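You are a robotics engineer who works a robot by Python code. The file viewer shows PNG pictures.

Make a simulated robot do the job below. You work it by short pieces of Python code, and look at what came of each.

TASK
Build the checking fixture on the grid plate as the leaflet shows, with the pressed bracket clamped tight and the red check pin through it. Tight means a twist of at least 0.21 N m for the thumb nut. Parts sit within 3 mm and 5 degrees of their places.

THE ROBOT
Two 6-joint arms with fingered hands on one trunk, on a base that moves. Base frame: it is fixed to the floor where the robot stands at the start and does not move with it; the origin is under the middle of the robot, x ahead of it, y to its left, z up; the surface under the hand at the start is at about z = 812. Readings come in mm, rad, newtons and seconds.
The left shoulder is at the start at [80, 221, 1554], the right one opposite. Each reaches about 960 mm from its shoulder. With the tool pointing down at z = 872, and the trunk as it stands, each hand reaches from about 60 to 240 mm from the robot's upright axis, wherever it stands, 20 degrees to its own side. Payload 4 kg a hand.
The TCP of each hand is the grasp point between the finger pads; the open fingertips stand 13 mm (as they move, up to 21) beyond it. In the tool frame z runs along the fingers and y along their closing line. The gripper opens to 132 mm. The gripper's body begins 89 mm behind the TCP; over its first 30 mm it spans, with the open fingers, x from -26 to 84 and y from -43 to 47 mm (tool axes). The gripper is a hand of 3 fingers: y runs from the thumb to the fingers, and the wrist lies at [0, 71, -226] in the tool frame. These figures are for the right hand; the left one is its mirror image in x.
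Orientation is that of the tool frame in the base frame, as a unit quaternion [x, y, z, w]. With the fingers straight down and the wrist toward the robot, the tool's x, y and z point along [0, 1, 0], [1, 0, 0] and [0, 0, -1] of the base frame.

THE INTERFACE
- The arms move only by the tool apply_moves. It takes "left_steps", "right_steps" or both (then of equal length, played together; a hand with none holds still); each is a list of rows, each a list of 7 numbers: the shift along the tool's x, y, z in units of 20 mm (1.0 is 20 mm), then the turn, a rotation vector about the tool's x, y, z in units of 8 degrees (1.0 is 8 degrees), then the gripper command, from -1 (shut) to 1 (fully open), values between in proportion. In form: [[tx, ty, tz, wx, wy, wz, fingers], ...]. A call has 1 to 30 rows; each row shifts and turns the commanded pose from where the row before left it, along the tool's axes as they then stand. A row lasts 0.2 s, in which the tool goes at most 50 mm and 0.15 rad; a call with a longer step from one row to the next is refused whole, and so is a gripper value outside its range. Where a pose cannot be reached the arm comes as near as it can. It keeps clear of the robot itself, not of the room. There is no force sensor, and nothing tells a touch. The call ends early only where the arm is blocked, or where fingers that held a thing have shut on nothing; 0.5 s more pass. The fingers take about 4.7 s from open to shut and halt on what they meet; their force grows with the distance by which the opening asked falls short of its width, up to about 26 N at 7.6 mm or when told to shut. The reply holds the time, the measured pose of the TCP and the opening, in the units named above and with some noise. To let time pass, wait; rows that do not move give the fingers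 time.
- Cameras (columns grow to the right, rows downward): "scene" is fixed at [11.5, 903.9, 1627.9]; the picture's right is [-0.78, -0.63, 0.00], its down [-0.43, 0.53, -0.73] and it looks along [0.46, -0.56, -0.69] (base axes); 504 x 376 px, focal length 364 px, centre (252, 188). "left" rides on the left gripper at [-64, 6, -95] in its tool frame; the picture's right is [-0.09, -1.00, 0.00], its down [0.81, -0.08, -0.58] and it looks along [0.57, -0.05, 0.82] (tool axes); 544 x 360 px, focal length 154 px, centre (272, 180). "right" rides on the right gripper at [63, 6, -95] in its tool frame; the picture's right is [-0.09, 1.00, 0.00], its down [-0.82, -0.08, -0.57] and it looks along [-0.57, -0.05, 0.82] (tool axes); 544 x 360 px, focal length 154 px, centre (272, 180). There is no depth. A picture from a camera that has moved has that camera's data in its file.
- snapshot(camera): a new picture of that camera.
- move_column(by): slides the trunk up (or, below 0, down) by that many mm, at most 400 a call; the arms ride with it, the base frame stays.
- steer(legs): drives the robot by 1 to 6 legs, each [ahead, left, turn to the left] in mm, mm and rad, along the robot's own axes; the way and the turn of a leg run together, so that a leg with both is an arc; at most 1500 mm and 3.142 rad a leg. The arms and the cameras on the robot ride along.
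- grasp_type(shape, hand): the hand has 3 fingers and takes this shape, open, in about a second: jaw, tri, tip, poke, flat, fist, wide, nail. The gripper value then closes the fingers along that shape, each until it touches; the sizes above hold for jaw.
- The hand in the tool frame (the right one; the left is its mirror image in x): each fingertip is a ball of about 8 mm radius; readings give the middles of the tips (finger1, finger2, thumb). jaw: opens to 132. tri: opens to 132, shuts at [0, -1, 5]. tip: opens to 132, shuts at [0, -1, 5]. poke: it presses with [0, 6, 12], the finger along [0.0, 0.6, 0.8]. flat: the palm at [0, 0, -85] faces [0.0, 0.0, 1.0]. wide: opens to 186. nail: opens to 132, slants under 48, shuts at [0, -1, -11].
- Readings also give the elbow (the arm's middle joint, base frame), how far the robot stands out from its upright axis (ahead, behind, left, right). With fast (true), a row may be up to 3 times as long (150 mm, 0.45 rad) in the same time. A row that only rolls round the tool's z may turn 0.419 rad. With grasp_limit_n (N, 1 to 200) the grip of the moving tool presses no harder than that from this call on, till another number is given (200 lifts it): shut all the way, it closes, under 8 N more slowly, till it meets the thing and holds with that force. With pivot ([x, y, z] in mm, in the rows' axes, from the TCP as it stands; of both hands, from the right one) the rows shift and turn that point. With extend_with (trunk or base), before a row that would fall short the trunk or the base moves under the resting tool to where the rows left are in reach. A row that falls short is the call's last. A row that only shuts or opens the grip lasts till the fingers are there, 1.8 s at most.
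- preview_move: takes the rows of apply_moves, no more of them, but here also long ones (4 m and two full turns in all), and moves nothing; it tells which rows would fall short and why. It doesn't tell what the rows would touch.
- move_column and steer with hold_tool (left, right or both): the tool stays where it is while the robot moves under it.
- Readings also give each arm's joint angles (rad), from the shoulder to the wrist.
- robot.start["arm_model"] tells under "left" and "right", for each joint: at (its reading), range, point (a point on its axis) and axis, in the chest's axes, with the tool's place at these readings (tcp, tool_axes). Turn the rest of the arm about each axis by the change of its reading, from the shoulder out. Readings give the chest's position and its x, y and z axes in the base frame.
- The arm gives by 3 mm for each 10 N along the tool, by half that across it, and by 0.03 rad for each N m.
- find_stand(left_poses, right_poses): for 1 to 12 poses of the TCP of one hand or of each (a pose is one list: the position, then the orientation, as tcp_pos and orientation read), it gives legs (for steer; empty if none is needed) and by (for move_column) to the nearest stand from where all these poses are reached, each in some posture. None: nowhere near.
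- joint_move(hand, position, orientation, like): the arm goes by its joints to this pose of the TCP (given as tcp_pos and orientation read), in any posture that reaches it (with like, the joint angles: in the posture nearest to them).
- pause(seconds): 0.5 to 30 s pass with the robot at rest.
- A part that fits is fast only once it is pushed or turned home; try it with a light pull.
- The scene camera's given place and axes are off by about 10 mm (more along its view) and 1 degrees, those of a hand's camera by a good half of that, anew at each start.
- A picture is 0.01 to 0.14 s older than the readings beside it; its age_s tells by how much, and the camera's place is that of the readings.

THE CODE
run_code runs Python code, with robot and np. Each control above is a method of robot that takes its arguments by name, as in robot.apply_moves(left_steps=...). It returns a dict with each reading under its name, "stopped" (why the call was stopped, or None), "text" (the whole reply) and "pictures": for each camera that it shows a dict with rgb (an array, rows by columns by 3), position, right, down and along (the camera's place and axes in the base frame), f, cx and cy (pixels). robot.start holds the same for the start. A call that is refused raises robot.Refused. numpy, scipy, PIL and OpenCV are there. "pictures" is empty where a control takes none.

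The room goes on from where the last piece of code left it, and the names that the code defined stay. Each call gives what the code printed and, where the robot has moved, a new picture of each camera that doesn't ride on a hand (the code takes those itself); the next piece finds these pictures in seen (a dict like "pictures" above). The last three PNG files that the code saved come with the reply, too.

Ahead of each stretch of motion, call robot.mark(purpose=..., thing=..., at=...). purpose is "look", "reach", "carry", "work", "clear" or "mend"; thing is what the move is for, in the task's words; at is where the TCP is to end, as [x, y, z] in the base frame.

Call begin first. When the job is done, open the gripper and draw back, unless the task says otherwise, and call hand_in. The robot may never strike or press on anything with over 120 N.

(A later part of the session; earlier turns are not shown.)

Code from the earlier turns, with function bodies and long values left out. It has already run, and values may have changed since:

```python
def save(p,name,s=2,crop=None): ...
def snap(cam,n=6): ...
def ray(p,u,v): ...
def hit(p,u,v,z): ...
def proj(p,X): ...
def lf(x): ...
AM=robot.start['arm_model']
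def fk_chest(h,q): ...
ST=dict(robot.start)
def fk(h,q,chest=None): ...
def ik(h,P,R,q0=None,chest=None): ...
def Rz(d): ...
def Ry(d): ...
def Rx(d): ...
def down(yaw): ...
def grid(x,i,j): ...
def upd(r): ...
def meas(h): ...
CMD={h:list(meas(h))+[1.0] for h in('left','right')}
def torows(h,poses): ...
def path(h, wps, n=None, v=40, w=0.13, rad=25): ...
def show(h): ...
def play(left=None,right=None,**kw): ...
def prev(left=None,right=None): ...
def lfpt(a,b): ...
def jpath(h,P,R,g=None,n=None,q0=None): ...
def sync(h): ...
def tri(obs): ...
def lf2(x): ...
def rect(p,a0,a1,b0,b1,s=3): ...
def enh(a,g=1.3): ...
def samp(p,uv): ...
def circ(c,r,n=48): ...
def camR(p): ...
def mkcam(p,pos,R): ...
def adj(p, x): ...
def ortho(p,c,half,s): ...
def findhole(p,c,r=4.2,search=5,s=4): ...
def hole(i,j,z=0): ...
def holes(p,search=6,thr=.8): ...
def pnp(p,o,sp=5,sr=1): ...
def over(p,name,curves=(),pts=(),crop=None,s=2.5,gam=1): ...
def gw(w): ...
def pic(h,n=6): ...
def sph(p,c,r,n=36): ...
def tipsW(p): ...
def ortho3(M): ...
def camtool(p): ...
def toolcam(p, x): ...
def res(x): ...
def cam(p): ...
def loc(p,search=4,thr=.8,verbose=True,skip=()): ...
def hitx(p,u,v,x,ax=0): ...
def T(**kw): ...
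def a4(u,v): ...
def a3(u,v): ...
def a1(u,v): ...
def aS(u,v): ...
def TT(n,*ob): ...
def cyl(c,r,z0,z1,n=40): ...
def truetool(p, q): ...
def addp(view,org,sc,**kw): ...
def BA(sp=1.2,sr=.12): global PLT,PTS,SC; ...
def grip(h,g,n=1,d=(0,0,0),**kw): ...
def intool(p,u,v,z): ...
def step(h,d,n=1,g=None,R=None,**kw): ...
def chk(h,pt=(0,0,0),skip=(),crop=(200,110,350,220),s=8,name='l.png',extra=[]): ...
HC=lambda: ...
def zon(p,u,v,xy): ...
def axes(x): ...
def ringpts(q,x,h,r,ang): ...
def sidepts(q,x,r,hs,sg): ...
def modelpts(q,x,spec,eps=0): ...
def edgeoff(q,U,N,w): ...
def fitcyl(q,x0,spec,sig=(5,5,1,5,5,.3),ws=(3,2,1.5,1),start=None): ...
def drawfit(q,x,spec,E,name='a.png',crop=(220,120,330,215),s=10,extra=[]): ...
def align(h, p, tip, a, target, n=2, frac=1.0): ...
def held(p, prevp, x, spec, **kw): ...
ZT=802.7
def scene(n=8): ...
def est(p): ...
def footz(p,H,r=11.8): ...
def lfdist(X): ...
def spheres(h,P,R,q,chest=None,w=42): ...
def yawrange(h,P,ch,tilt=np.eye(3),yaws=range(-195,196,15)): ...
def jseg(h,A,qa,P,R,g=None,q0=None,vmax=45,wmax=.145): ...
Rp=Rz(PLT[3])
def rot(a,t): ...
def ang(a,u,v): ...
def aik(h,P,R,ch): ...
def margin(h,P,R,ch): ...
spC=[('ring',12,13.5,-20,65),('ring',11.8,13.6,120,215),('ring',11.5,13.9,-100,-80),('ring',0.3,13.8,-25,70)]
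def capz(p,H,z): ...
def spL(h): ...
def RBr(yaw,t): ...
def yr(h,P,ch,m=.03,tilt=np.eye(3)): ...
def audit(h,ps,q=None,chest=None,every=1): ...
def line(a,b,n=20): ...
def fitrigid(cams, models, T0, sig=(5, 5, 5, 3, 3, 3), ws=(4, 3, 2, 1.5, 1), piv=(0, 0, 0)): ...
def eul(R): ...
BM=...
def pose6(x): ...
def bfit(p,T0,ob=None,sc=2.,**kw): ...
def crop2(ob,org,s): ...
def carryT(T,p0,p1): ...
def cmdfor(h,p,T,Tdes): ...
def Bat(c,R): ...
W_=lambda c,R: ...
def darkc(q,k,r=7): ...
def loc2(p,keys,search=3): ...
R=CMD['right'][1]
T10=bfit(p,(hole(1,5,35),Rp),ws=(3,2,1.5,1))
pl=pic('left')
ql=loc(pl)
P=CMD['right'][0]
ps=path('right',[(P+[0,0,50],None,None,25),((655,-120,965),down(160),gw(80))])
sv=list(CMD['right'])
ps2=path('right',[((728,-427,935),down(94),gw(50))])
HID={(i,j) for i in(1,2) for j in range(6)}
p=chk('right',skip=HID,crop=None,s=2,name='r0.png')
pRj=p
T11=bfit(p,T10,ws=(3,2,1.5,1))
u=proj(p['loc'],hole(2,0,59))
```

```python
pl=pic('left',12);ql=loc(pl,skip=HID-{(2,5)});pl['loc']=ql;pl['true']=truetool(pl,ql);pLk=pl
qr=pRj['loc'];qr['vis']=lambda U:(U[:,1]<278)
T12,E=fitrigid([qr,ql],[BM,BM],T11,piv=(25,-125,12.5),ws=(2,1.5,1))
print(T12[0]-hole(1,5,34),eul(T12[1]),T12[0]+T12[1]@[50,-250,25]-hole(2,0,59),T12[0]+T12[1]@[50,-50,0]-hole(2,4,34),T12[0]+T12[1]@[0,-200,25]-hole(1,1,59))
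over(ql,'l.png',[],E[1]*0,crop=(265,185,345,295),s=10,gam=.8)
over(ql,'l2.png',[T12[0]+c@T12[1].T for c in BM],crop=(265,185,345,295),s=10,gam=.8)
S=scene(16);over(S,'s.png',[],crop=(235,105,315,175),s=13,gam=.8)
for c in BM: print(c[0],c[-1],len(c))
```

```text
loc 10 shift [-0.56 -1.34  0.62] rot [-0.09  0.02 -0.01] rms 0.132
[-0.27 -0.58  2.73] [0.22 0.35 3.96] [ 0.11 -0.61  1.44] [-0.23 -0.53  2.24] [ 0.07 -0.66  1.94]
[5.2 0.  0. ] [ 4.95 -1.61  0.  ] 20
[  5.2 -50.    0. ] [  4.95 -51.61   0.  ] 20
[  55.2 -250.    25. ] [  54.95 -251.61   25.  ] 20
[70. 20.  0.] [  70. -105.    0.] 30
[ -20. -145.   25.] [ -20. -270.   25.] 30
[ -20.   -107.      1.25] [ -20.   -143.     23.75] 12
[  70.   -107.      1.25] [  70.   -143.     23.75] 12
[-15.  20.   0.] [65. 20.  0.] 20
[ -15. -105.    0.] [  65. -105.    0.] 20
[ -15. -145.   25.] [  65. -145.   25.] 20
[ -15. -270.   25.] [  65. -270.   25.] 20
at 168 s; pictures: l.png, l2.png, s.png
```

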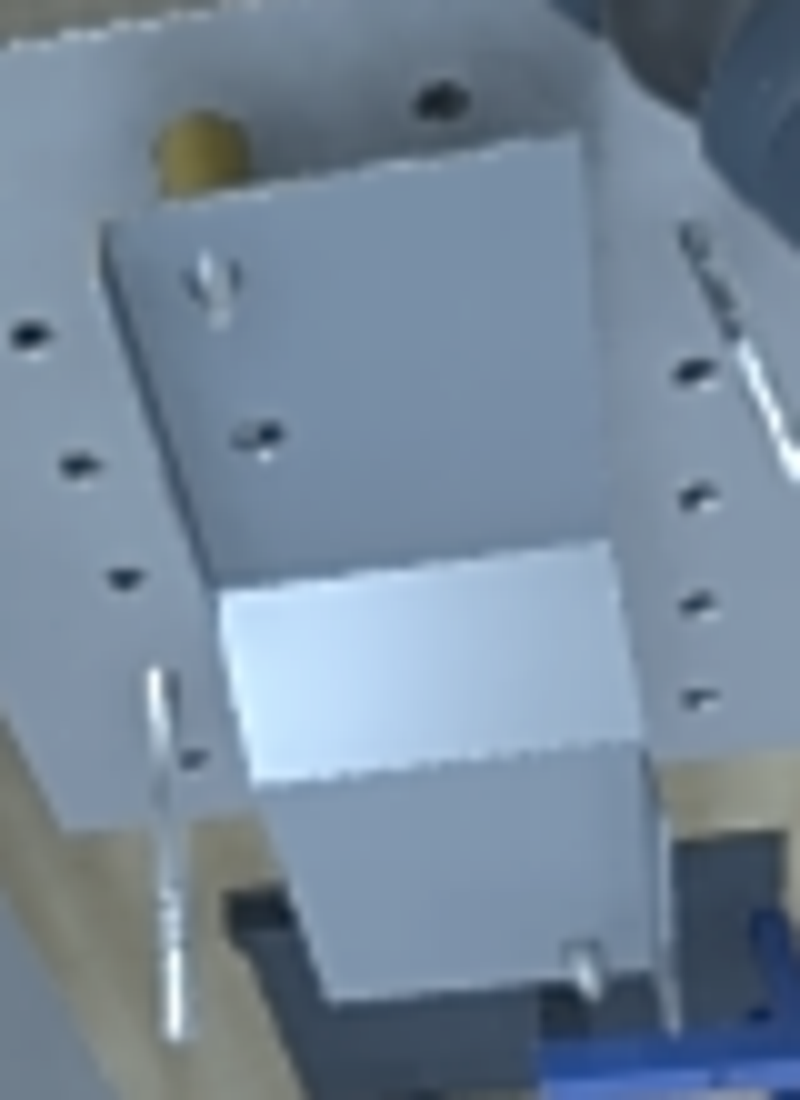

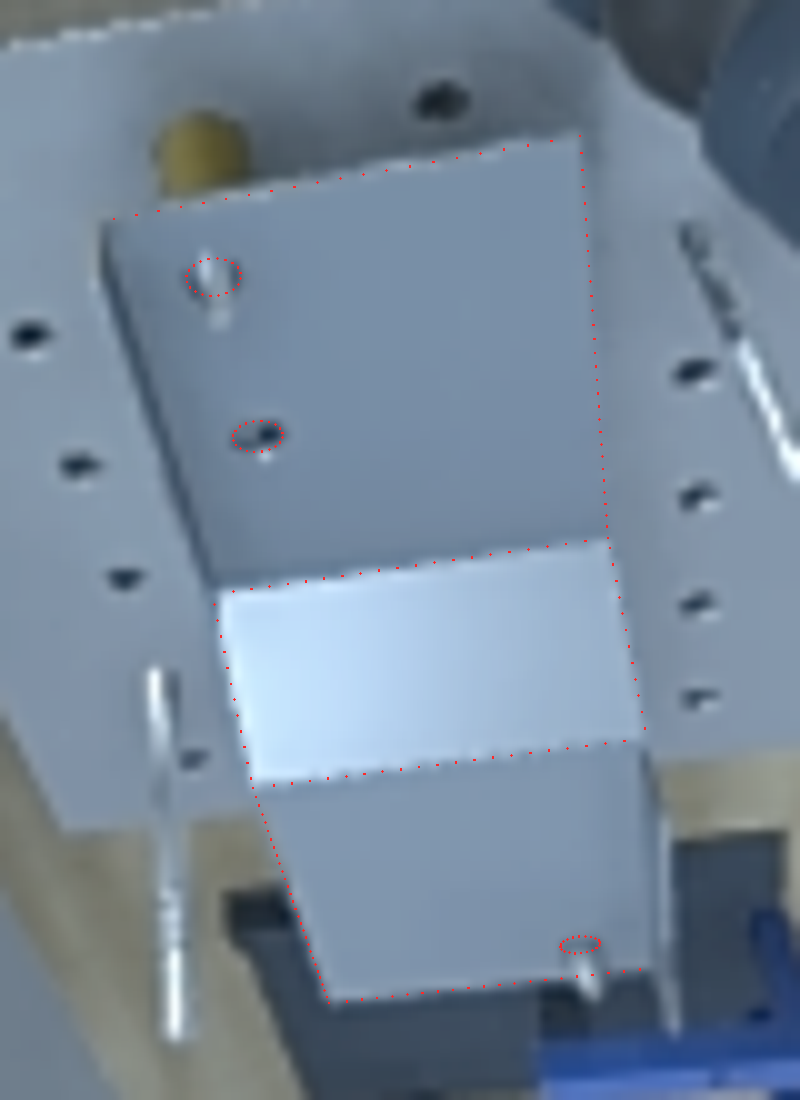

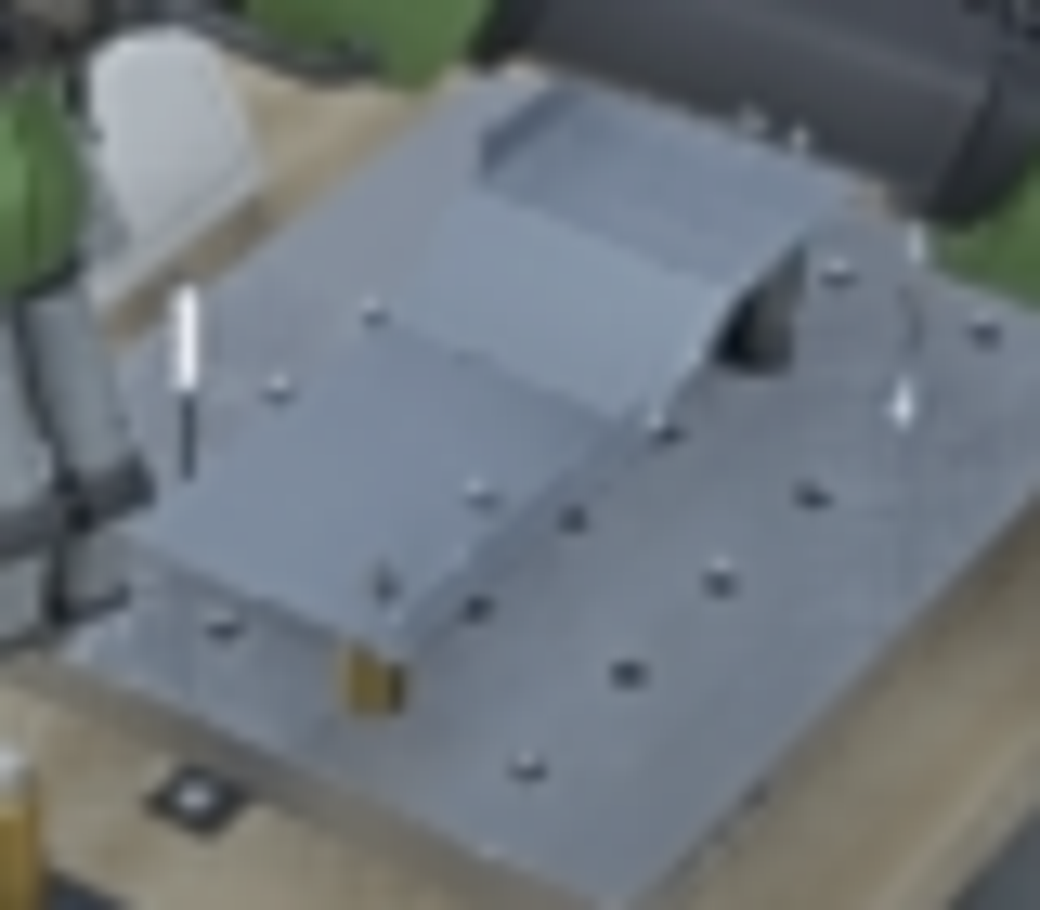

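```python
S=scene(8)
for nm,c in (('n1',(589,446.8,817)),('n2',(782,401.5,817))):
    u=proj(S,c);over(S,nm+'.png',cyl(c,15,ZT,817,16),crop=(u[0]-20,u[1]-15,u[0]+20,u[1]+15),s=12)
psR=path('right',[((728,-427,932),down(94),gw(48))],n=10)
psL=path('left',[((720,385,940),down(174),None),((782,401.5,865),down(180),gw(46))],n=10)
audit('left',psL);prev(psL,psR)
```

```text
0 [622. 286. 960.] tilt 0 [ 0.71 -0.12  2.04  0.55 -1.48  2.27] e 0.0 leaf 162 zmin 946 ymin 11
1 [641. 305. 956.] tilt 0 [ 0.71 -0.06  1.96  0.54 -1.46  2.28] e 0.0 leaf 143 zmin 942 ymin 26
2 [659. 324. 953.] tilt 0 [ 0.72  0.    1.88  0.53 -1.43  2.29] e 0.0 leaf 123 zmin 938 ymin 42
3 [678. 342. 949.] tilt 0 [ 0.72  0.06  1.8   0.52 -1.4   2.3 ] e 0.0 leaf 105 zmin 934 ymin 57
4 [696. 361. 945.] tilt 0 [ 0.72  0.13  1.71  0.52 -1.37  2.31] e 0.0 leaf 89 zmin 930 ymin 72
5 [715. 380. 941.] tilt 0 [ 0.72  0.19  1.62  0.51 -1.33  2.31] e 0.0 leaf 79 zmin 927 ymin 88
6 [732. 388. 926.] tilt 0 [ 0.71  0.23  1.52  0.5  -1.26  2.32] e 0.0 leaf 66 zmin 911 ymin 96
7 [749. 393. 905.] tilt 0 [ 0.69  0.27  1.41  0.49 -1.17  2.32] e 0.0 leaf 55 zmin 891 ymin 103
8 [765. 397. 885.] tilt 0 [ 0.67  0.32  1.28  0.49 -1.08  2.33] e 0.0 leaf 52 zmin 871 ymin 111
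9 [782. 402. 865.] tilt 0 [ 0.66  0.37  1.15  0.49 -0.99  2.33] e 0.0 leaf 56 zmin 851 ymin 120
every row is in reach
left fingertips at the last pose, as now bent (base frame): [[753.0, 412.0, 861.0], [753.0, 388.0, 861.0], [814.0, 400.0, 862.0]]
right fingertips at the last pose, as now bent (base frame): [[713.0, -380.0, 928.0], [737.0, -379.0, 928.0], [731.0, -474.0, 929.0]]
at 168 s; pictures: scene, n1.png, n2.png
```

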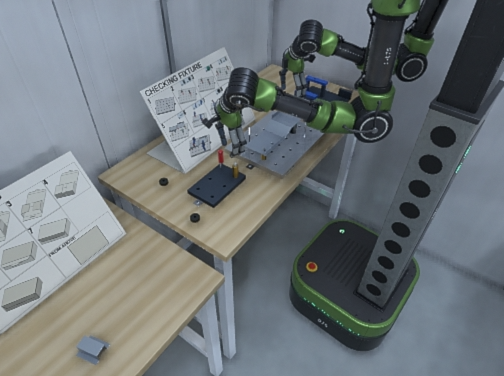

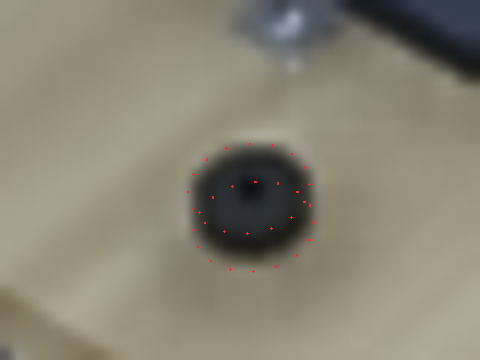

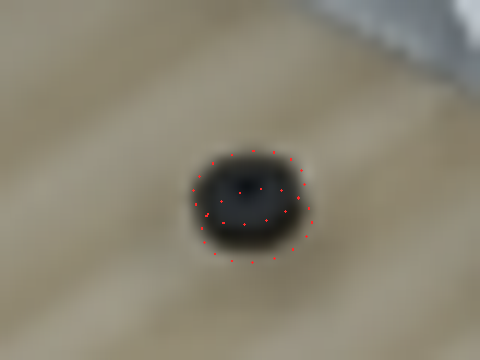

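```python
robot.mark(purpose='reach',thing='tall blue clamp (right hand) and thumb nut (left hand)',at=[730,-427,870])
play(left=psL,right=psR,grasp_limit_n=200)
pr=pic('right');qr=est(pr);pl=pic('left');ql=est(pl);pB0=pr;pN0=pl
print(pr['true'][0],pl['true'][0])
over(qr,'r.png',[np.array([PTS[k] for k in PTS if k[:2] in('ca','cb') and k[:3]!='cap'])],s=2,gam=.7)
over(ql,'l.png',cyl((782,401.5),15,ZT,817,16),crop=(210,90,330,210),s=8,gam=.6)
```

```text
left tcp [782.5 399.  865.5] err [ 0.5 -2.5  0.5] rot err [-0.16 -0.16 -0.32] w 46.1 q [0.661, 0.353, 0.0, 1.185, 0.49, -1.009, 2.33] chest [228.7, -127.5, 1480.8] t 171.9
right tcp [ 728.1 -427.6  932.3] err [ 0.1 -0.6  0.3] rot err [ 0.   -0.11  0.13] w 47.6 q [0.016, 0.098, 0.0, 1.723, -0.7, -1.7, -1.799] chest [228.7, -127.5, 1480.8] t 171.9
[ 727.55 -427.6   931.65] [781.87 400.06 865.27]
at 172 s; pictures: scene, r.png, l.png
```

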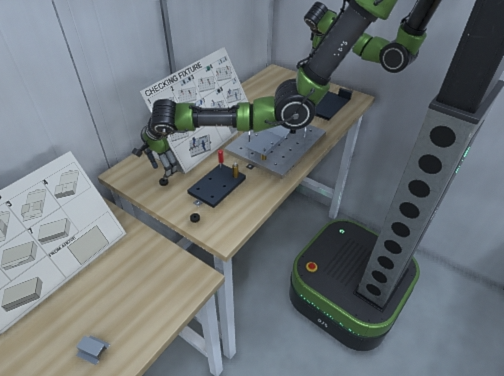

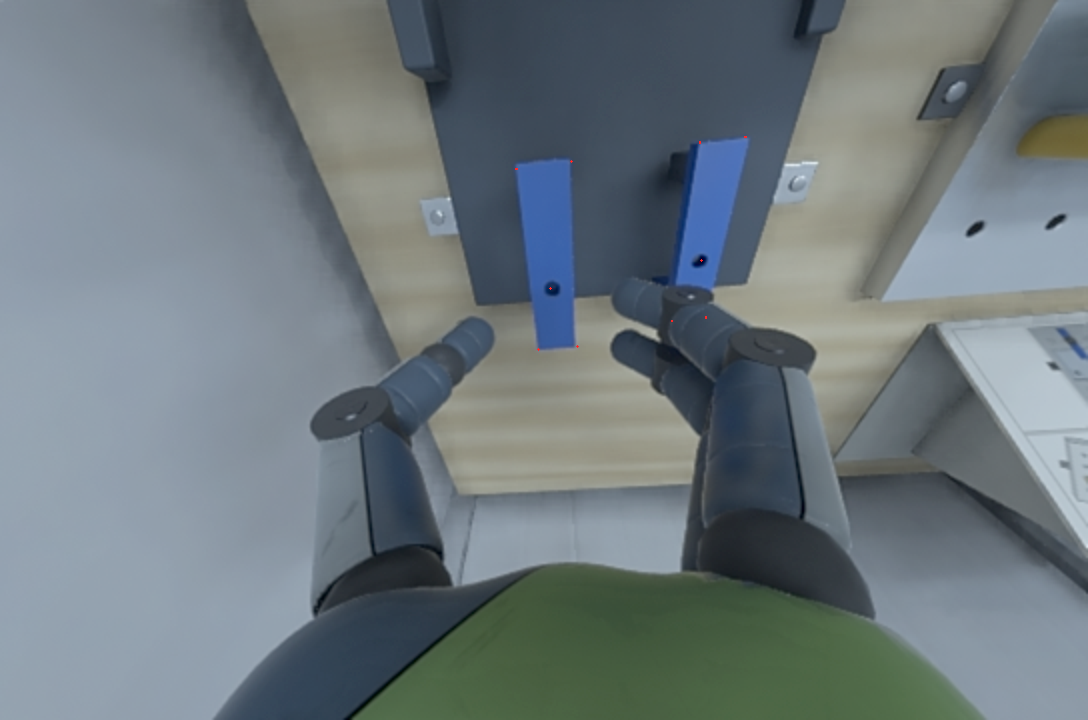

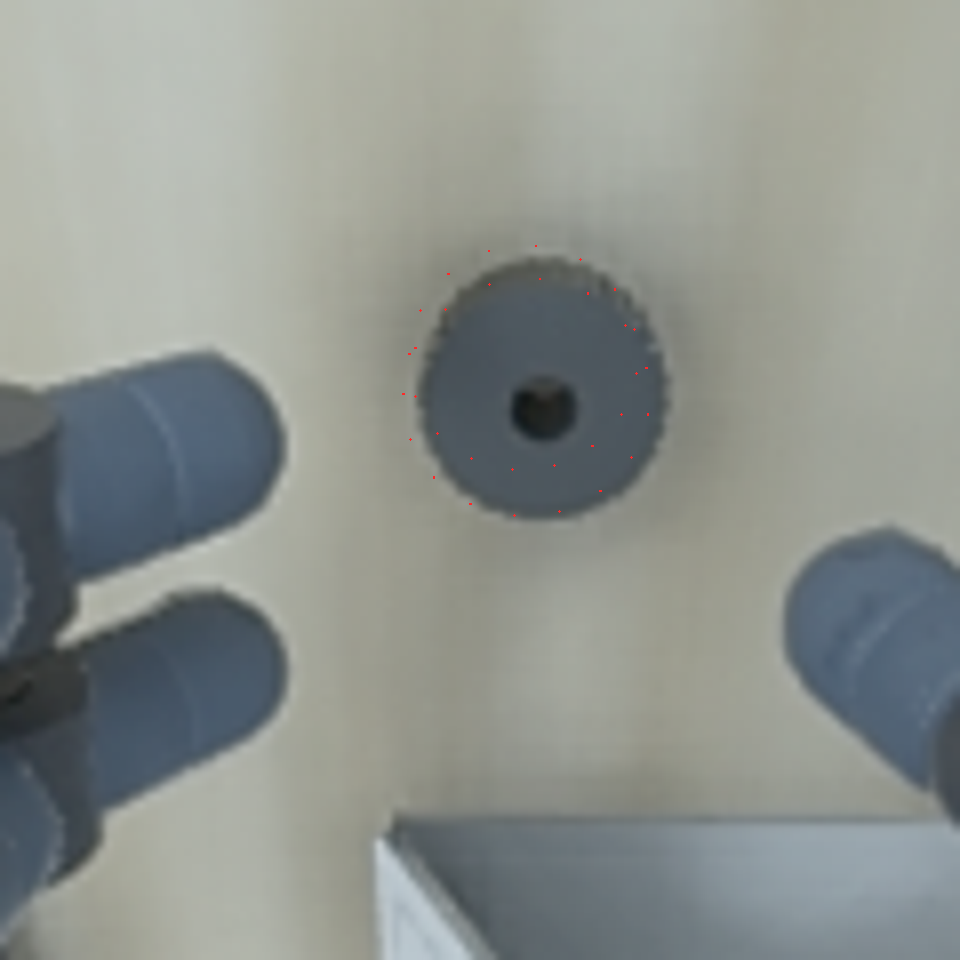

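```python
for u,v in [(517,162),(571,159),(537,349),(576,346.5),(552,288.5)]: print(hit(qr,u/2,v/2,876.3))
def clampM(Ln=62,Lh=40,W=11,rh=3.7):
    return [line((-Ln+2,W,0),(Lh-2,W,0),25),line((-Ln+2,-W,0),(Lh-2,-W,0),25),line((-Ln,-W+2,0),(-Ln,W-2,0),8),line((Lh,-W+2,0),(Lh,W-2,0),8),circ((0,0,0),rh,14)]
over(qr,'r.png',[],crop=(240,60,390,190),s=7,gam=.6)
print(hit(ql,210+544/8,90+408/8,817),hit(ql,210+418/8,90+405/8,817),hit(ql,210+668/8,90+405/8,817),hit(ql,210+544/8,90+520/8,817),hit(ql,210+544/8,90+257/8,ZT),hit(ql,210+510/8,90+408/8,817),hit(ql,210+577/8,90+408/8,817))
over(ql,'l.png',[],crop=(255,118,300,160),s=20,gam=.45)
```

```text
[ 670.12 -441.86  876.3 ]
[ 669.48 -417.89  876.3 ]
[ 769.64 -436.24  876.3 ]
[ 768.25 -411.73  876.3 ]
[ 729.65 -426.59  876.3 ]
[784.2  401.22 817.  ] [768.84 400.25 817.  ] [799.25 402.92 817.  ] [785.9  386.23 817.  ] [783.16 415.25 802.7 ] [780.06 400.85 817.  ] [788.22 401.57 817.  ]
at 172 s; pictures: r.png, l.png
```

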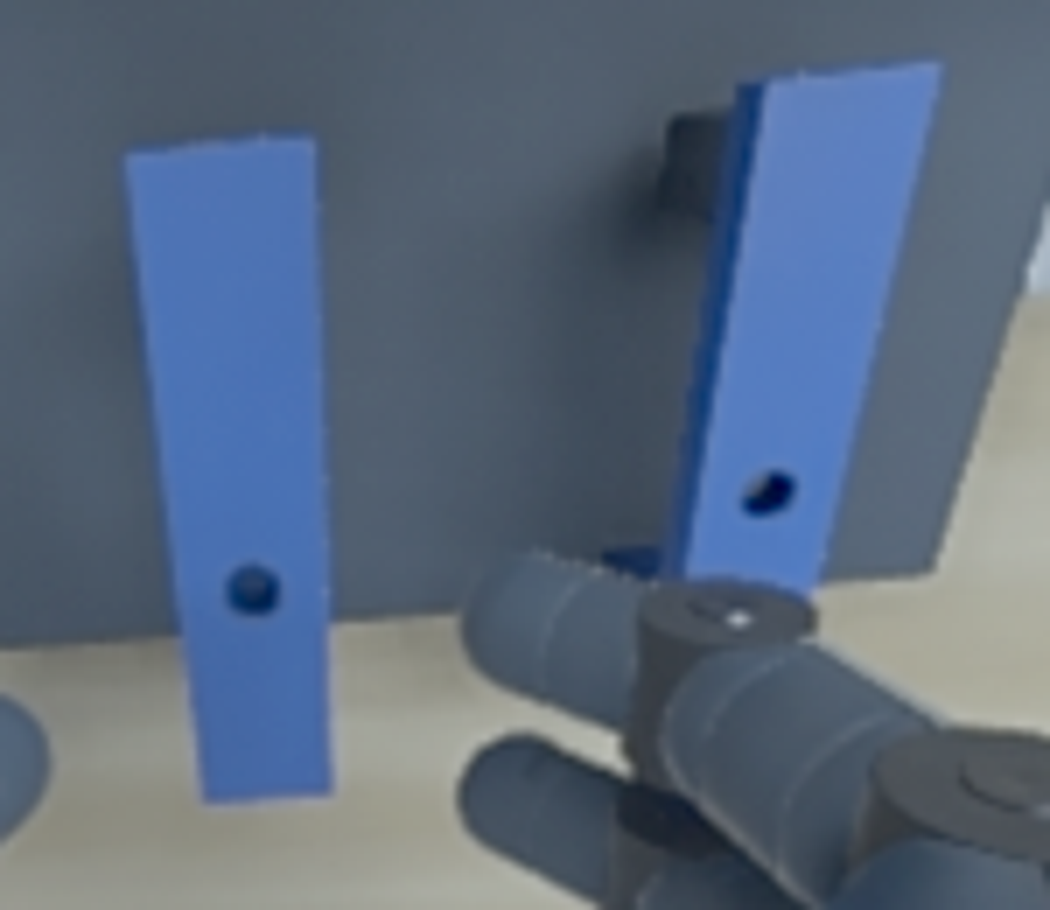

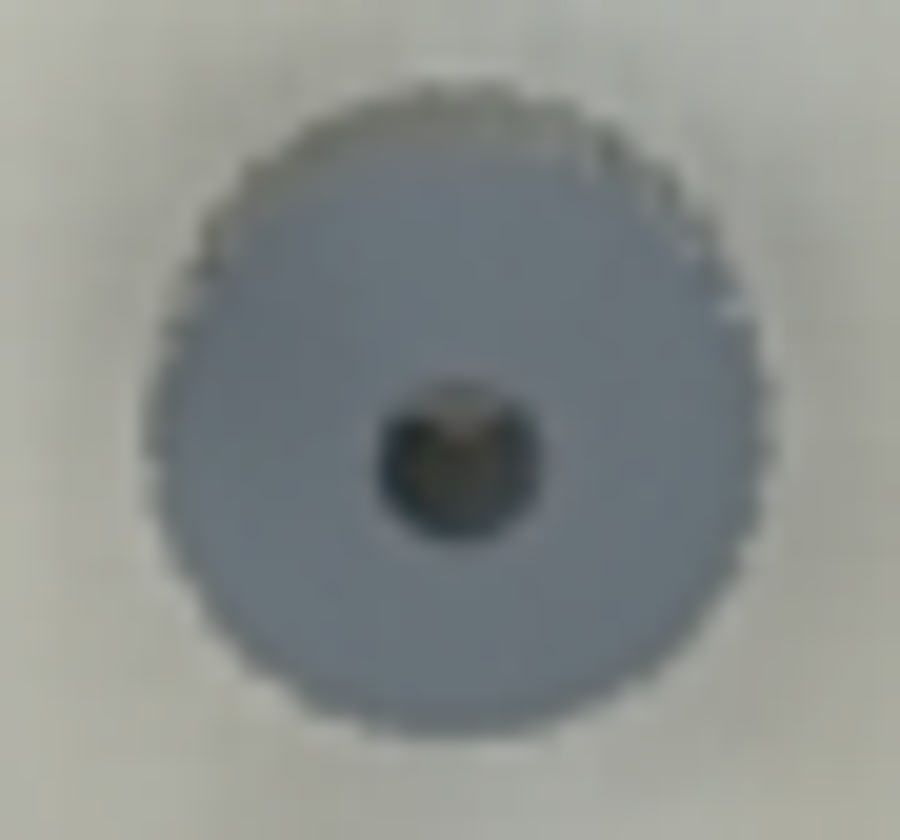

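```python
CM=clampM(60,40,12,4.3)
TB,E=fitrigid([qr],[CM],(np.array([729.65,-426.6,876.]),Rz(3.4)),sig=(5,5,3,.3,.3,3),ws=(2,1.5,1));print(TB[0],eul(TB[1]))
TA,E=fitrigid([qr],[[c[c[:,0]<12] for c in CM if (c[:,0]<12).any()]],(np.array([723.4,-336,851.5]),Rz(4.5)),sig=(5,5,3,.3,.3,3),ws=(2,1.5,1));print(TA[0],eul(TA[1]))
RB=down(90+eul(TB[1])[2]);PB=np.r_[TB[0][:2],875.]+(CMD['right'][0]-pr['true'][0])+RB@[0,.3,0]
RN=down(180)@Rx(-1);PN=np.array([784.3,400.5,ZT+12.9])-RN@[0,1.3,0]+(CMD['left'][0]-pl['true'][0])
print(PB,PN)
psR=path('right',[(PB+[0,0,25],RB,gw(44)),(PB,RB,gw(44),15)],n=4);psL=path('left',[(PN+[0,0,22],RN,gw(44)),(PN+[0,0,1],RN,gw(44),15)],n=4)
audit('left',psL)
play(left=psL,right=psR)
pr=pic('right');qr=est(pr);pl=pic('left');ql=est(pl);pB1=pr;pN1=pl
print(pr['true'][0],pl['true'][0])
TB1,E=fitrigid([qr],[CM],TB,sig=(5,5,3,.3,.3,3),ws=(3,2,1.5,1));print(TB1[0],eul(TB1[1]),pr['true'][1].T@(TB1[0]-pr['true'][0]))
over(qr,'r.png',[TB1[0]+c@TB1[1].T for c in CM],crop=(200,60,350,230),s=6,gam=.7)
over(ql,'l.png',cyl((784.3,400.5),15,ZT,ZT+12,16),crop=(220,125,325,225),s=10,gam=.5)
```

```text
[ 729.69 -426.5   877.02] [0.03 1.39 3.82]
[ 723.99 -338.16  855.31] [0.13 0.07 3.93]
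[ 730.12 -425.6   875.35] [785.73 401.94 815.3 ]
0 [785. 402. 844.] tilt 0 [ 0.65  0.4   1.05  0.5  -0.93  2.3 ] e 0.0 leaf 47 zmin 830 ymin 124
1 [786. 402. 832.] tilt 1 [ 0.65  0.42  0.98  0.51 -0.89  2.28] e 0.0 leaf 43 zmin 818 ymin 127
2 [786. 402. 824.] tilt 1 [ 0.65  0.43  0.95  0.52 -0.87  2.26] e 0.0 leaf 41 zmin 810 ymin 129
3 [786. 402. 816.] tilt 1 [ 0.65  0.44  0.91  0.53 -0.84  2.24] e 0.0 leaf 39 zmin 802 ymin 131
left tcp [785.3 400.7 816.1] err [-0.43 -1.24 -0.2 ] rot err [ 0.08  0.05 -0.32] w 45.1 q [0.649, 0.414, 0.0, 0.953, 0.522, -0.864, 2.251] chest [229.0, -127.5, 1480.8] t 174.1
right tcp [ 731.1 -426.2  875.2] err [ 0.98 -0.6  -0.15] rot err [ 0.   -0.11  0.31] w 43.6 q [0.012, 0.098, 0.0, 1.557, -0.693, -1.576, -1.689] chest [229.0, -127.5, 1480.8] t 174.1
[ 731.24 -426.28  875.19] [785.28 401.01 816.9 ]
[ 730.   -426.84  877.08] [0.04 0.91 3.85] [ 1.26 -0.47 -1.89]
at 174 s; pictures: scene, r.png, l.png
```

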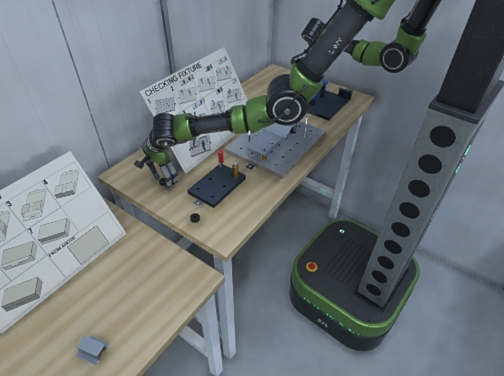

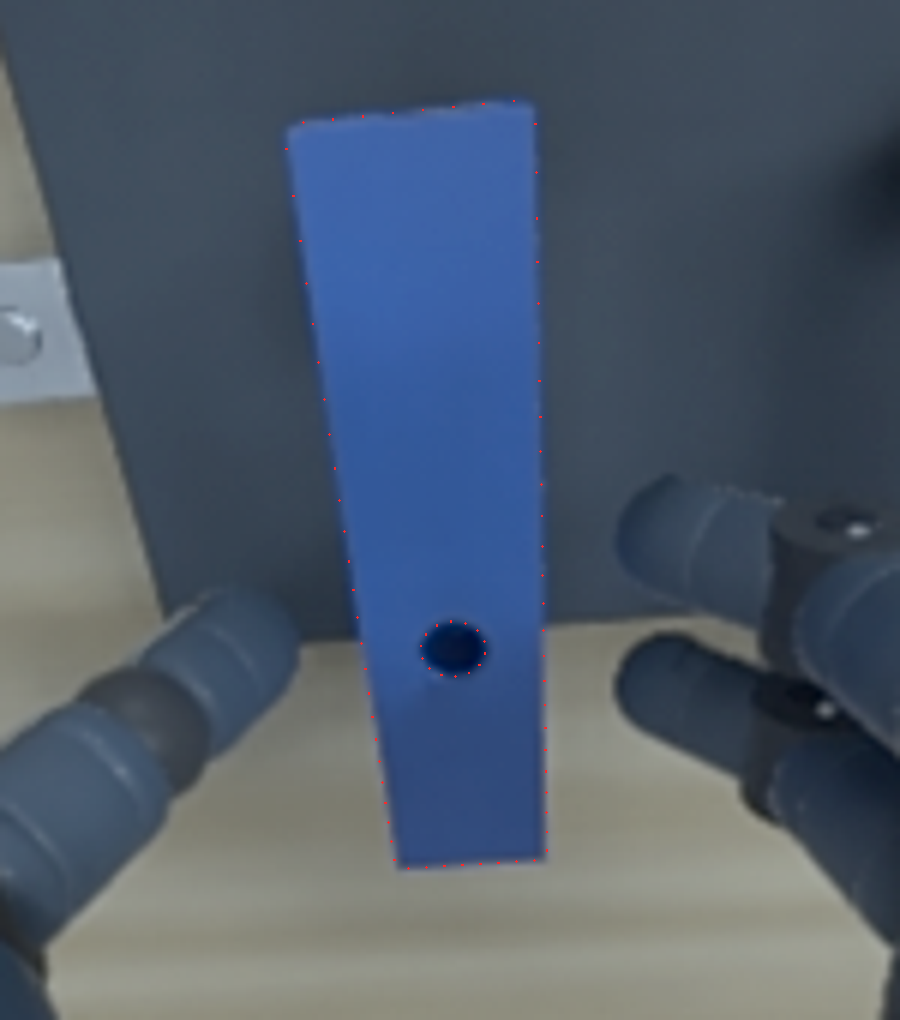

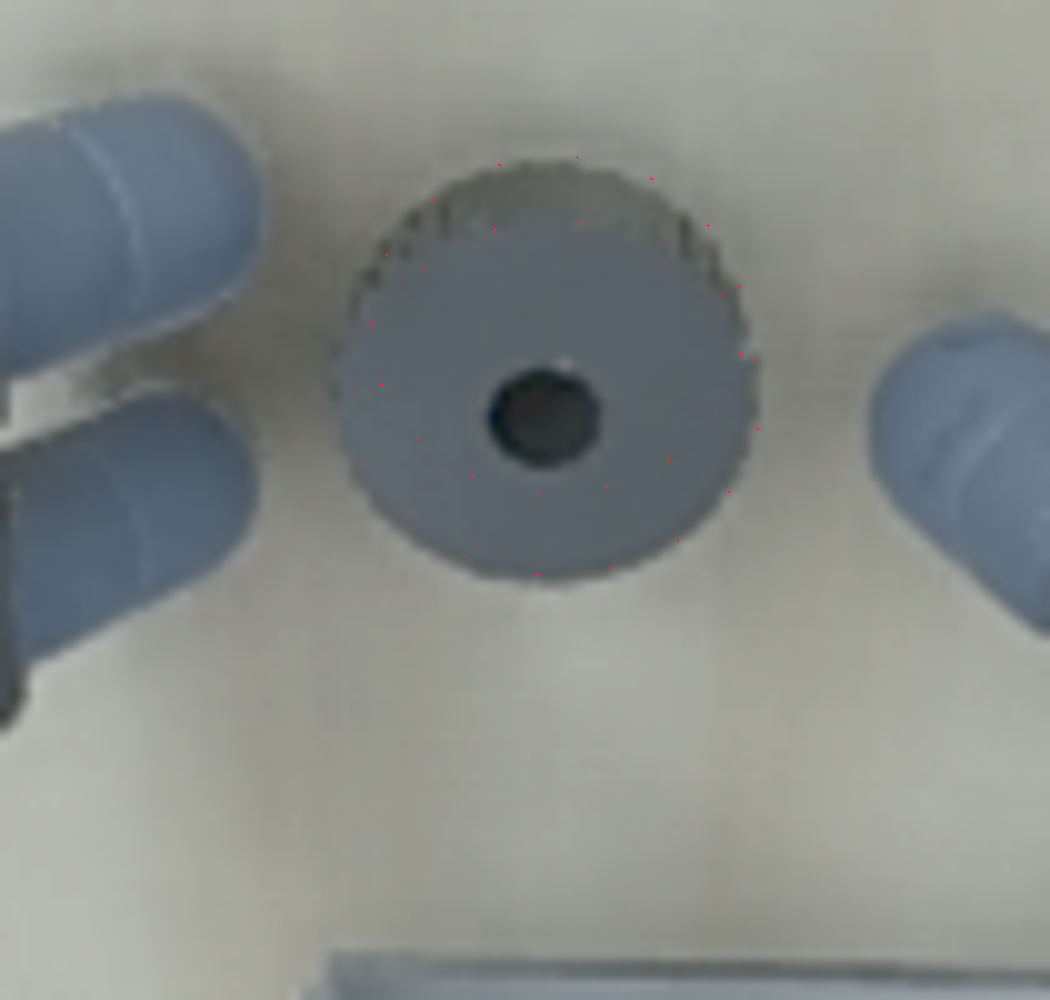

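```python
c=hit(ql,220+54.4,125+41.7,ZT+13);print(c,pl['true'][1].T@(c-pl['true'][0]))
PL=CMD['left'][0]+np.r_[(c-RN@[0,1.3,0]-pl['true'][0])[:2],-1.];PR=CMD['right'][0]+[0,0,1.2];print(PL-CMD['left'][0])
play(left=[(PL,RN,gw(40)),(PL,RN,-1),(PL,RN,-1)],right=[(PR,RB,gw(38)),(PR,RB,-1),(PR,RB,-1)])
print(ST['left_fingertips'],ST['right_fingertips'])
if 20<ST['left_width']<34 and 18<ST['right_width']<26:
    robot.mark(purpose='carry',thing='tall blue clamp (right hand) and thumb nut (left hand)',at=[562,-101,892])
    play(left=path('left',[(PL+[0,0,12],None,None,10),(PL+[-10,0,50],None,None,25)],n=3),right=path('right',[(PR+[0,0,12],None,None,10),(PR+[0,0,50],None,None,25)],n=3))
pr=pic('right');qr=est(pr);pl=pic('left');ql=est(pl);pB2=pr;pN2=pl
TB2,E=fitrigid([qr],[CM],carryT(TB1,pB1,pr),sig=(3,3,3,3,3,3),ws=(3,2,1.5,1));print(TB2[0],eul(TB2[1]),pr['true'][1].T@(TB2[0]-pr['true'][0]))
over(qr,'r.png',[TB2[0]+c@TB2[1].T for c in CM],crop=(200,60,400,230),s=5,gam=.7)
over(ql,'l.png',[],crop=(220,125,325,225),s=10,gam=.5)
```

```text
[783.32 400.51 815.7 ] [0.51 1.94 1.24]
[-0.66 -0.5  -1.  ]
left tcp [784.7 399.7 816.6] err [-0.37 -1.74  1.3 ] rot err [ 0.08  0.05 -0.32] w 23.1 q [0.649, 0.412, 0.0, 0.953, 0.524, -0.862, 2.25] chest [229.2, -127.5, 1480.8] t 177.2
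right tcp [ 730.2 -426.2  877. ] err [ 0.08 -0.6   0.45] rot err [ 0.   -0.11  0.31] w 20.9 q [0.01, 0.094, 0.0, 1.566, -0.693, -1.58, -1.693] chest [229.2, -127.5, 1480.8] t 177.2
[[-11.6, 17.9, 4.7], [11.9, 17.6, 5.3], [0.2, -19.0, 3.9]] [[12.6, 19.8, 4.7], [-12.4, 18.2, 5.1], [0.3, -16.5, 3.0]]
left tcp [774.8 397.6 865. ] err [-0.27 -3.84 -0.3 ] rot err [ 0.08  0.05 -0.32] w 23.1 q [0.66, 0.342, 0.0, 1.206, 0.464, -1.028, 2.347] chest [229.0, -127.6, 1480.8] t 178.4
right tcp [ 730.4 -427.2  927.6] err [ 0.28 -1.6   1.05] rot err [ 0.   -0.11  0.31] w 20.7 q [0.014, 0.103, 0.0, 1.703, -0.7, -1.691, -1.789] chest [229.0, -127.6, 1480.8] t 178.4
[ 728.52 -424.72  928.45] [-1.73  0.29  3.64] [ 1.42  1.35 -0.36]
at 178 s; pictures: scene, r.png, l.png
```

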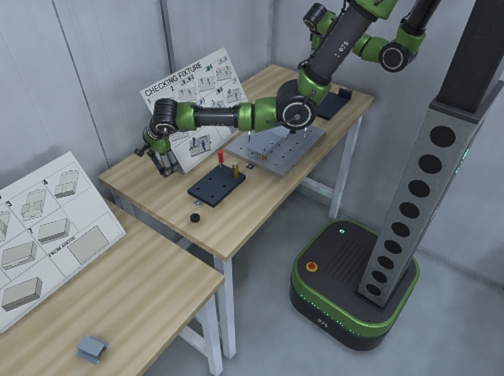

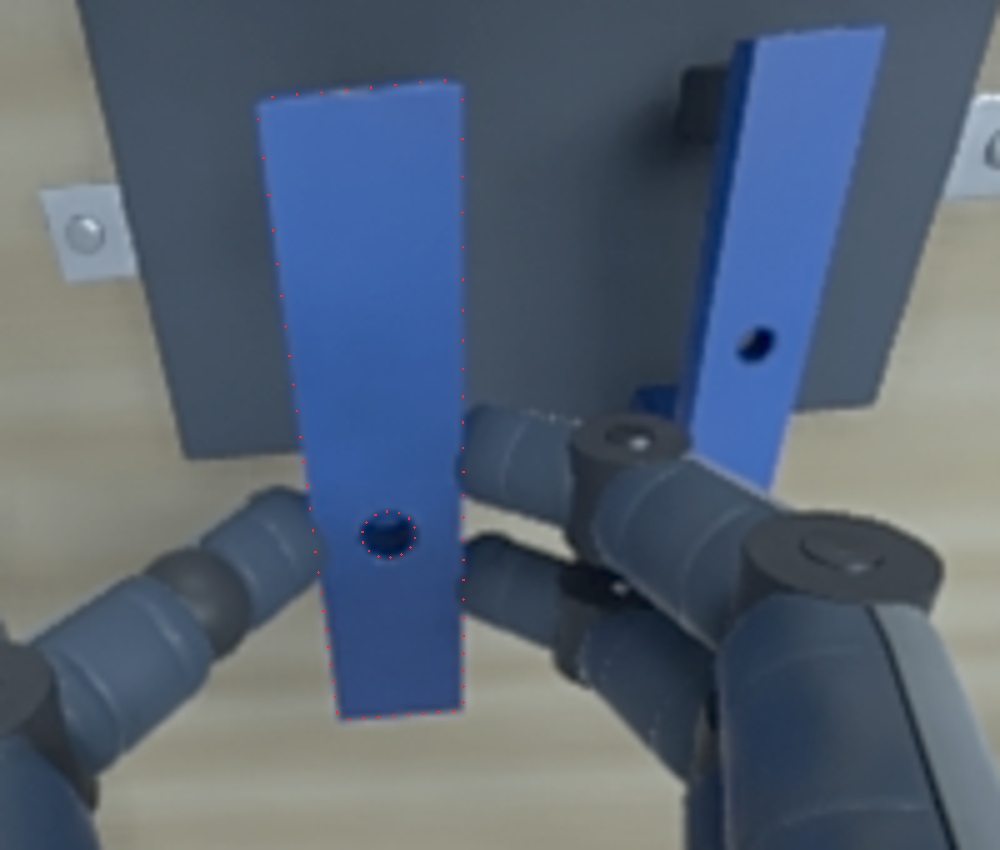

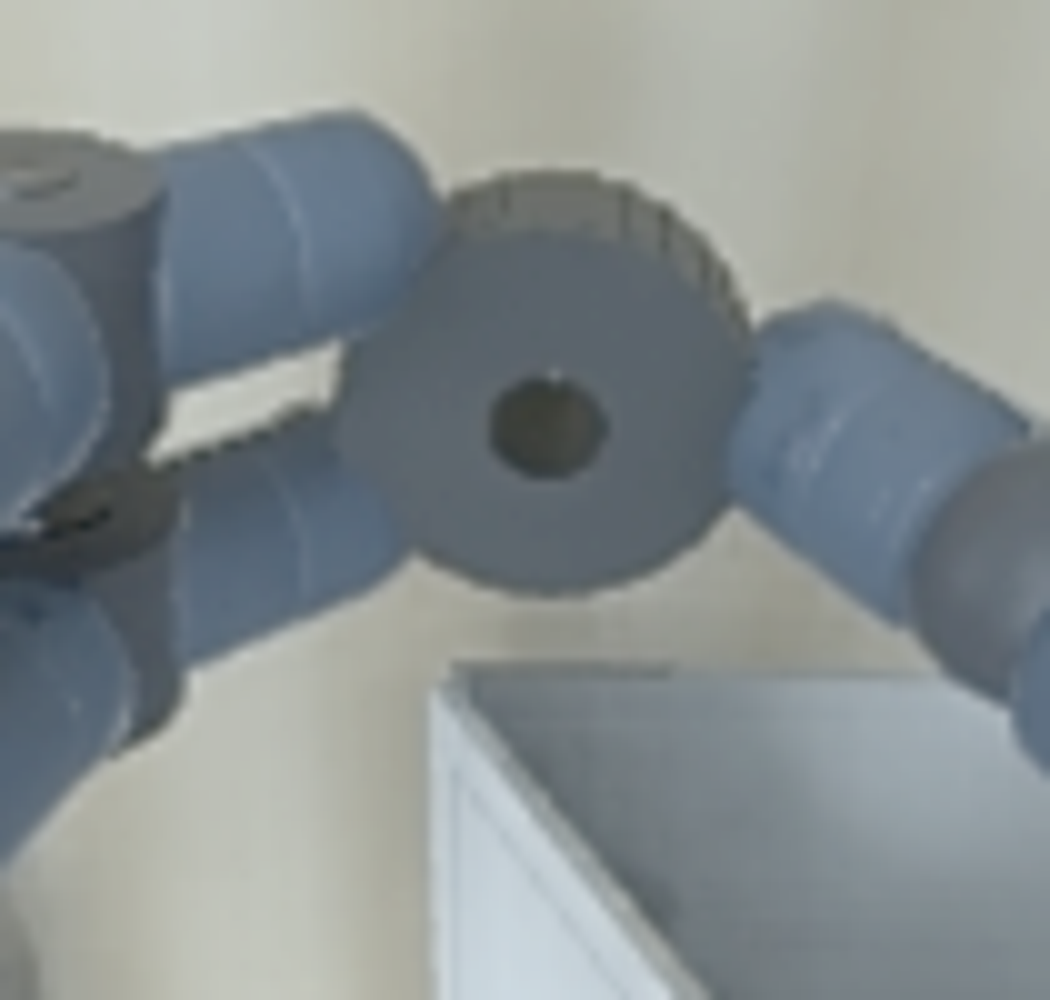

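```python
SB=hole(0,1);SA=hole(3,4)
P=CMD['right'][0]
a=path('right',[(P+[-15,15,55],None,None)],n=2)
RT=down(-86.1)
qT=aik('right',SB+[0,-25,145],RT,np.array(ST['chest position'],float));print(qT)
b=jseg('right',a[-1],ST['right_joint angles'],SB+[0,-25,145],RT,None,qT)
sv=list(CMD['right']);CMD['right']=list(b[-1]);c=path('right',[(SB+[0,0,113],RT,None,20)]);CMD['right']=sv
psR=a+b+c;audit('right',psR)
Tt=(pB2['true'][1].T@(TB2[0]-pB2['true'][0]),pB2['true'][1].T@TB2[1])
for P_,R_,_ in psR: print((P_+R_@(Tt[0]+Tt[1]@[34,0,-71])).round(0),(P_+R_@(Tt[0]+Tt[1]@[-60,0,-10])).round(0))
print(AM['right']['range'])
```

```text
[-0.53 -0.18  0.    2.11  0.61 -1.58  2.15]
jseg [-0.03  0.1   0.    1.86 -0.73 -1.84 -1.86] 0.0 [-0.54 -0.17  0.    2.11  0.61 -1.58  2.15] 0.0
0 [ 723. -418.  954.] tilt 0 [-0.01  0.1   1.78 -0.71 -1.77 -1.82] e 0.0 leaf 301 zmin 940 ymin -486
1 [ 715. -411.  982.] tilt 0 [-0.03  0.1   1.86 -0.73 -1.84 -1.86] e 0.0 leaf 306 zmin 967 ymin -479
2 [ 729. -391.  978.] tilt 6 [-0.05  0.09  1.87 -0.68 -1.83 -1.7 ] e 0.0 leaf 287 zmin 963 ymin -462
3 [ 743. -372.  977.] tilt 13 [-0.07  0.08  1.88 -0.62 -1.82 -1.54] e 0.0 leaf 269 zmin 961 ymin -445
4 [ 755. -353.  978.] tilt 19 [-0.09  0.07  1.89 -0.57 -1.81 -1.38] e 0.0 leaf 254 zmin 962 ymin -427
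5 [ 766. -336.  980.] tilt 25 [-0.11  0.06  1.9  -0.52 -1.8  -1.22] e 0.0 leaf 241 zmin 964 ymin -419
6 [ 775. -320.  983.] tilt 31 [-0.13  0.05  1.91 -0.46 -1.79 -1.06] e 0.0 leaf 229 zmin 967 ymin -419
7 [ 782. -305.  987.] tilt 36 [-0.15  0.04  1.92 -0.41 -1.78 -0.91] e 0.0 leaf 215 zmin 970 ymin -418
8 [ 788. -292.  991.] tilt 40 [-0.17  0.03  1.93 -0.36 -1.77 -0.75] e 0.0 leaf 201 zmin 974 ymin -418
9 [ 792. -280.  996.] tilt 44 [-0.19  0.02  1.94 -0.31 -1.76 -0.59] e 0.0 leaf 190 zmin 978 ymin -418
10 [ 794. -269.  999.] tilt 48 [-0.21  0.    1.95 -0.25 -1.75 -0.43] e 0.0 leaf 180 zmin 979 ymin -417
11 [ 795. -260. 1003.] tilt 50 [-0.23 -0.01  1.96 -0.2  -1.74 -0.27] e 0.0 leaf 173 zmin 978 ymin -418
12 [ 793. -252. 1005.] tilt 52 [-0.25 -0.02  1.97 -0.15 -1.73 -0.12] e 0.0 leaf 168 zmin 977 ymin -418
13 [ 790. -245. 1006.] tilt 53 [-0.27 -0.03  1.98 -0.09 -1.72  0.04] e 0.0 leaf 164 zmin 976 ymin -418
14 [ 785. -239. 1006.] tilt 54 [-0.29 -0.04  1.99 -0.04 -1.71  0.2 ] e 0.0 leaf 162 zmin 975 ymin -419
15 [ 778. -233. 1005.] tilt 53 [-0.31 -0.05  2.    0.01 -1.7   0.35] e 0.0 leaf 161 zmin 975 ymin -420
16 [ 769. -227. 1002.] tilt 52 [-0.33 -0.06  2.01  0.06 -1.69  0.51] e 0.0 leaf 161 zmin 974 ymin -421
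17 [ 759. -221.  998.] tilt 50 [-0.35 -0.07  2.02  0.11 -1.68  0.66] e 0.0 leaf 163 zmin 974 ymin -422
18 [ 746. -214.  994.] tilt 47 [-0.37 -0.08  2.03  0.16 -1.67  0.81] e 0.0 leaf 165 zmin 975 ymin -423
19 [ 732. -207.  989.] tilt 44 [-0.39 -0.09  2.04  0.22 -1.66  0.97] e 0.0 leaf 168 zmin 971 ymin -424
20 [ 716. -199.  983.] tilt 40 [-0.41 -0.1   2.05  0.27 -1.65  1.12] e 0.0 leaf 172 zmin 966 ymin -426
21 [ 698. -191.  978.] tilt 35 [-0.42 -0.11  2.05  0.32 -1.64  1.27] e 0.0 leaf 178 zmin 961 ymin -427
22 [ 678. -182.  973.] tilt 30 [-0.44 -0.12  2.06  0.37 -1.63  1.42] e 0.0 leaf 186 zmin 957 ymin -429
23 [ 657. -172.  969.] tilt 24 [-0.46 -0.13  2.07  0.42 -1.62  1.57] e 0.0 leaf 196 zmin 953 ymin -431
24 [ 635. -161.  966.] tilt 19 [-0.48 -0.14  2.08  0.47 -1.61  1.71] e 0.0 leaf 209 zmin 950 ymin -433
25 [ 612. -150.  964.] tilt 12 [-0.5  -0.15  2.09  0.52 -1.6   1.86] e 0.0 leaf 224 zmin 948 ymin -435
26 [ 587. -138.  964.] tilt 6 [-0.52 -0.16  2.1   0.56 -1.59  2.01] e 0.0 leaf 242 zmin 949 ymin -437
27 [ 562. -126.  966.] tilt 0 [-0.54 -0.17  2.11  0.61 -1.58  2.15] e 0.0 leaf 255 zmin 952 ymin -440
28 [ 562. -118.  956.] tilt 0 [-0.56 -0.17  2.07  0.6  -1.54  2.15] e 0.0 leaf 249 zmin 941 ymin -439
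29 [ 562. -110.  945.] tilt 0 [-0.58 -0.16  2.04  0.6  -1.5   2.15] e 0.0 leaf 243 zmin 930 ymin -438
30 [ 562. -101.  934.] tilt 0 [-0.6  -0.16  2.    0.59 -1.46  2.15] e 0.0 leaf 237 zmin 920 ymin -437
[ 754. -417.  883.] [ 661. -421.  945.]
[ 747. -410.  911.] [ 654. -413.  973.]
[ 769. -389.  911.] [ 669. -388.  963.]
[ 789. -369.  914.] [ 685. -363.  956.]
[ 806. -351.  919.] [ 700. -338.  953.]
[ 822. -335.  926.] [ 715. -314.  952.]
[ 835. -320.  933.] [ 728. -291.  953.]
[ 845. -308.  941.] [ 741. -269.  957.]
[ 853. -297.  949.] [ 752. -250.  962.]
[ 858. -289.  955.] [ 762. -232.  969.]
[ 861. -282.  961.] [ 771. -217.  976.]
[ 861. -277.  964.] [ 778. -204.  984.]
[ 858. -272.  966.] [ 783. -193.  991.]
[ 852. -269.  966.] [ 787. -184.  997.]
[ 844. -266.  963.] [ 788. -177. 1003.]
[ 833. -262.  959.] [ 788. -171. 1006.]
[ 820. -258.  952.] [ 786. -167. 1009.]
[ 804. -253.  944.] [ 783. -164. 1009.]
[ 786. -247.  935.] [ 777. -162. 1008.]
[ 765. -239.  926.] [ 768. -159. 1005.]
[ 742. -230.  916.] [ 758. -157. 1000.]
[ 716. -219.  907.] [ 745. -154.  994.]
[ 689. -206.  900.] [ 730. -151.  988.]
[ 659. -192.  894.] [ 713. -147.  981.]
[ 628. -177.  890.] [ 694. -142.  974.]
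[ 596. -161.  889.] [ 673. -137.  967.]
[ 564. -144.  890.] [ 649. -131.  962.]
[ 531. -127.  895.] [ 624. -124.  957.]
[ 531. -119.  885.] [ 624. -115.  947.]
[ 531. -111.  874.] [ 624. -107.  936.]
[ 531. -102.  863.] [624. -99. 925.]
[[-1.8675, 1.8675], [-1.15192, 2.16421], [0.0, 0.0], [0.03491, 2.56563], [-2.86234, 2.86234], [-2.00713, 2.00713], [-3.00197, 3.00197]]
at 178 s; pictures: none, as the robot has not moved
```

```python
b=jseg('right',a[-1],ST['right_joint angles'],SB+[0,-8,172],RT,None,qT)
sv=list(CMD['right']);CMD['right']=list(b[-1]);c=path('right',[(SB+[-1.4,1.3,113],RT,None,25)]);CMD['right']=sv
psR=a+b+c
for P_,R_,_ in psR[18:]: print((P_+R_@(Tt[0]+Tt[1]@[34,0,-71])).round(0),int(lfdist(P_+R_@(Tt[0]+Tt[1]@[-60,0,-10]))))
PL=CMD['left'][0]
psL=path('left',[((735,385,940),down(175),None),((650,262,962),down(162),None)],n=10);audit('left',psL,every=3)
psL=psL+[psL[-1]]*(len(psR)-len(psL));print(len(psR))
play(left=psL,right=psR)
p=chk('right',skip=HID,crop=None,s=2,name='r0.png');pB3=p
TB3,E=fitrigid([p['loc']],[CM],carryT(TB2,pB2,p),sig=(3,3,3,3,3,3),ws=(3,2,1.5,1));print(TB3[0]-SB,eul(TB3[1]),p['true'][1].T@(TB3[0]-p['true'][0]))
over(p['loc'],'r.png',[TB3[0]+c@TB3[1].T for c in CM]+cyl(SB,3,SB[2],909.5,10),crop=(200,60,400,230),s=5,gam=.7)
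```

```text
jseg [-0.03  0.1   0.    1.86 -0.73 -1.84 -1.86] 0.0 [-0.58 -0.13  0.    2.15  0.6  -1.62  2.23] 0.0
[ 794. -236.  958.] 138
[ 772. -228.  949.] 142
[ 749. -217.  940.] 147
[ 723. -206.  931.] 154
[ 695. -192.  924.] 163
[ 664. -177.  918.] 173
[ 632. -161.  915.] 186
[ 599. -145.  914.] 201
[ 565. -128.  916.] 218
[ 531. -110.  922.] 238
[ 530. -107.  903.] 229
[ 530. -104.  883.] 219
[ 529. -101.  863.] 209
0 [764. 397. 886.] tilt 0 [ 0.67  0.32  1.29  0.47 -1.1   2.34] e 0.0 leaf 52 zmin 871 ymin 110
3 [730. 378. 941.] tilt 0 [ 0.7   0.22  1.59  0.5  -1.31  2.34] e 0.0 leaf 67 zmin 927 ymin 91
6 [690. 320. 952.] tilt 0 [ 0.67  0.06  1.82  0.52 -1.41  2.31] e 0.0 leaf 97 zmin 937 ymin 52
9 [650. 262. 962.] tilt 0 [ 0.62 -0.09  2.02  0.54 -1.47  2.29] e 0.0 leaf 143 zmin 948 ymin 17
31
left tcp [651.  262.7 964.1] err [1.  0.7 2.1] rot err [-0.32  0.05 -0.14] w 23.1 q [0.614, -0.094, 0.0, 2.03, 0.545, -1.484, 2.299] chest [227.2, -126.8, 1480.5] t 185.6
right tcp [ 560.3 -100.4  937.4] err [-0.73 -0.3   3.22] rot err [ 0.   -0.11  0.23] w 20.9 q [-0.604, -0.171, 0.0, 2.023, 0.592, -1.468, 2.152] chest [227.2, -126.8, 1480.5] t 185.6
loc 5 shift [0.07 0.22 0.93] rot [-0.   -0.02  0.02] rms 0.037
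true [ 559.52 -101.22  936.83] true-cmd [-1.51 -1.12  2.65] pt [ 559.52 -101.22  936.83] tips [[12.3, 18.2, 4.3], [-11.7, 17.3, 3.4], [-0.6, -16.3, 3.7]]
[ -1.87  -0.04 116.2 ] [  -1.07   -0.44 -176.52] [ 1.02  0.3  -0.55]
at 186 s; pictures: scene, r0.png, r.png
```

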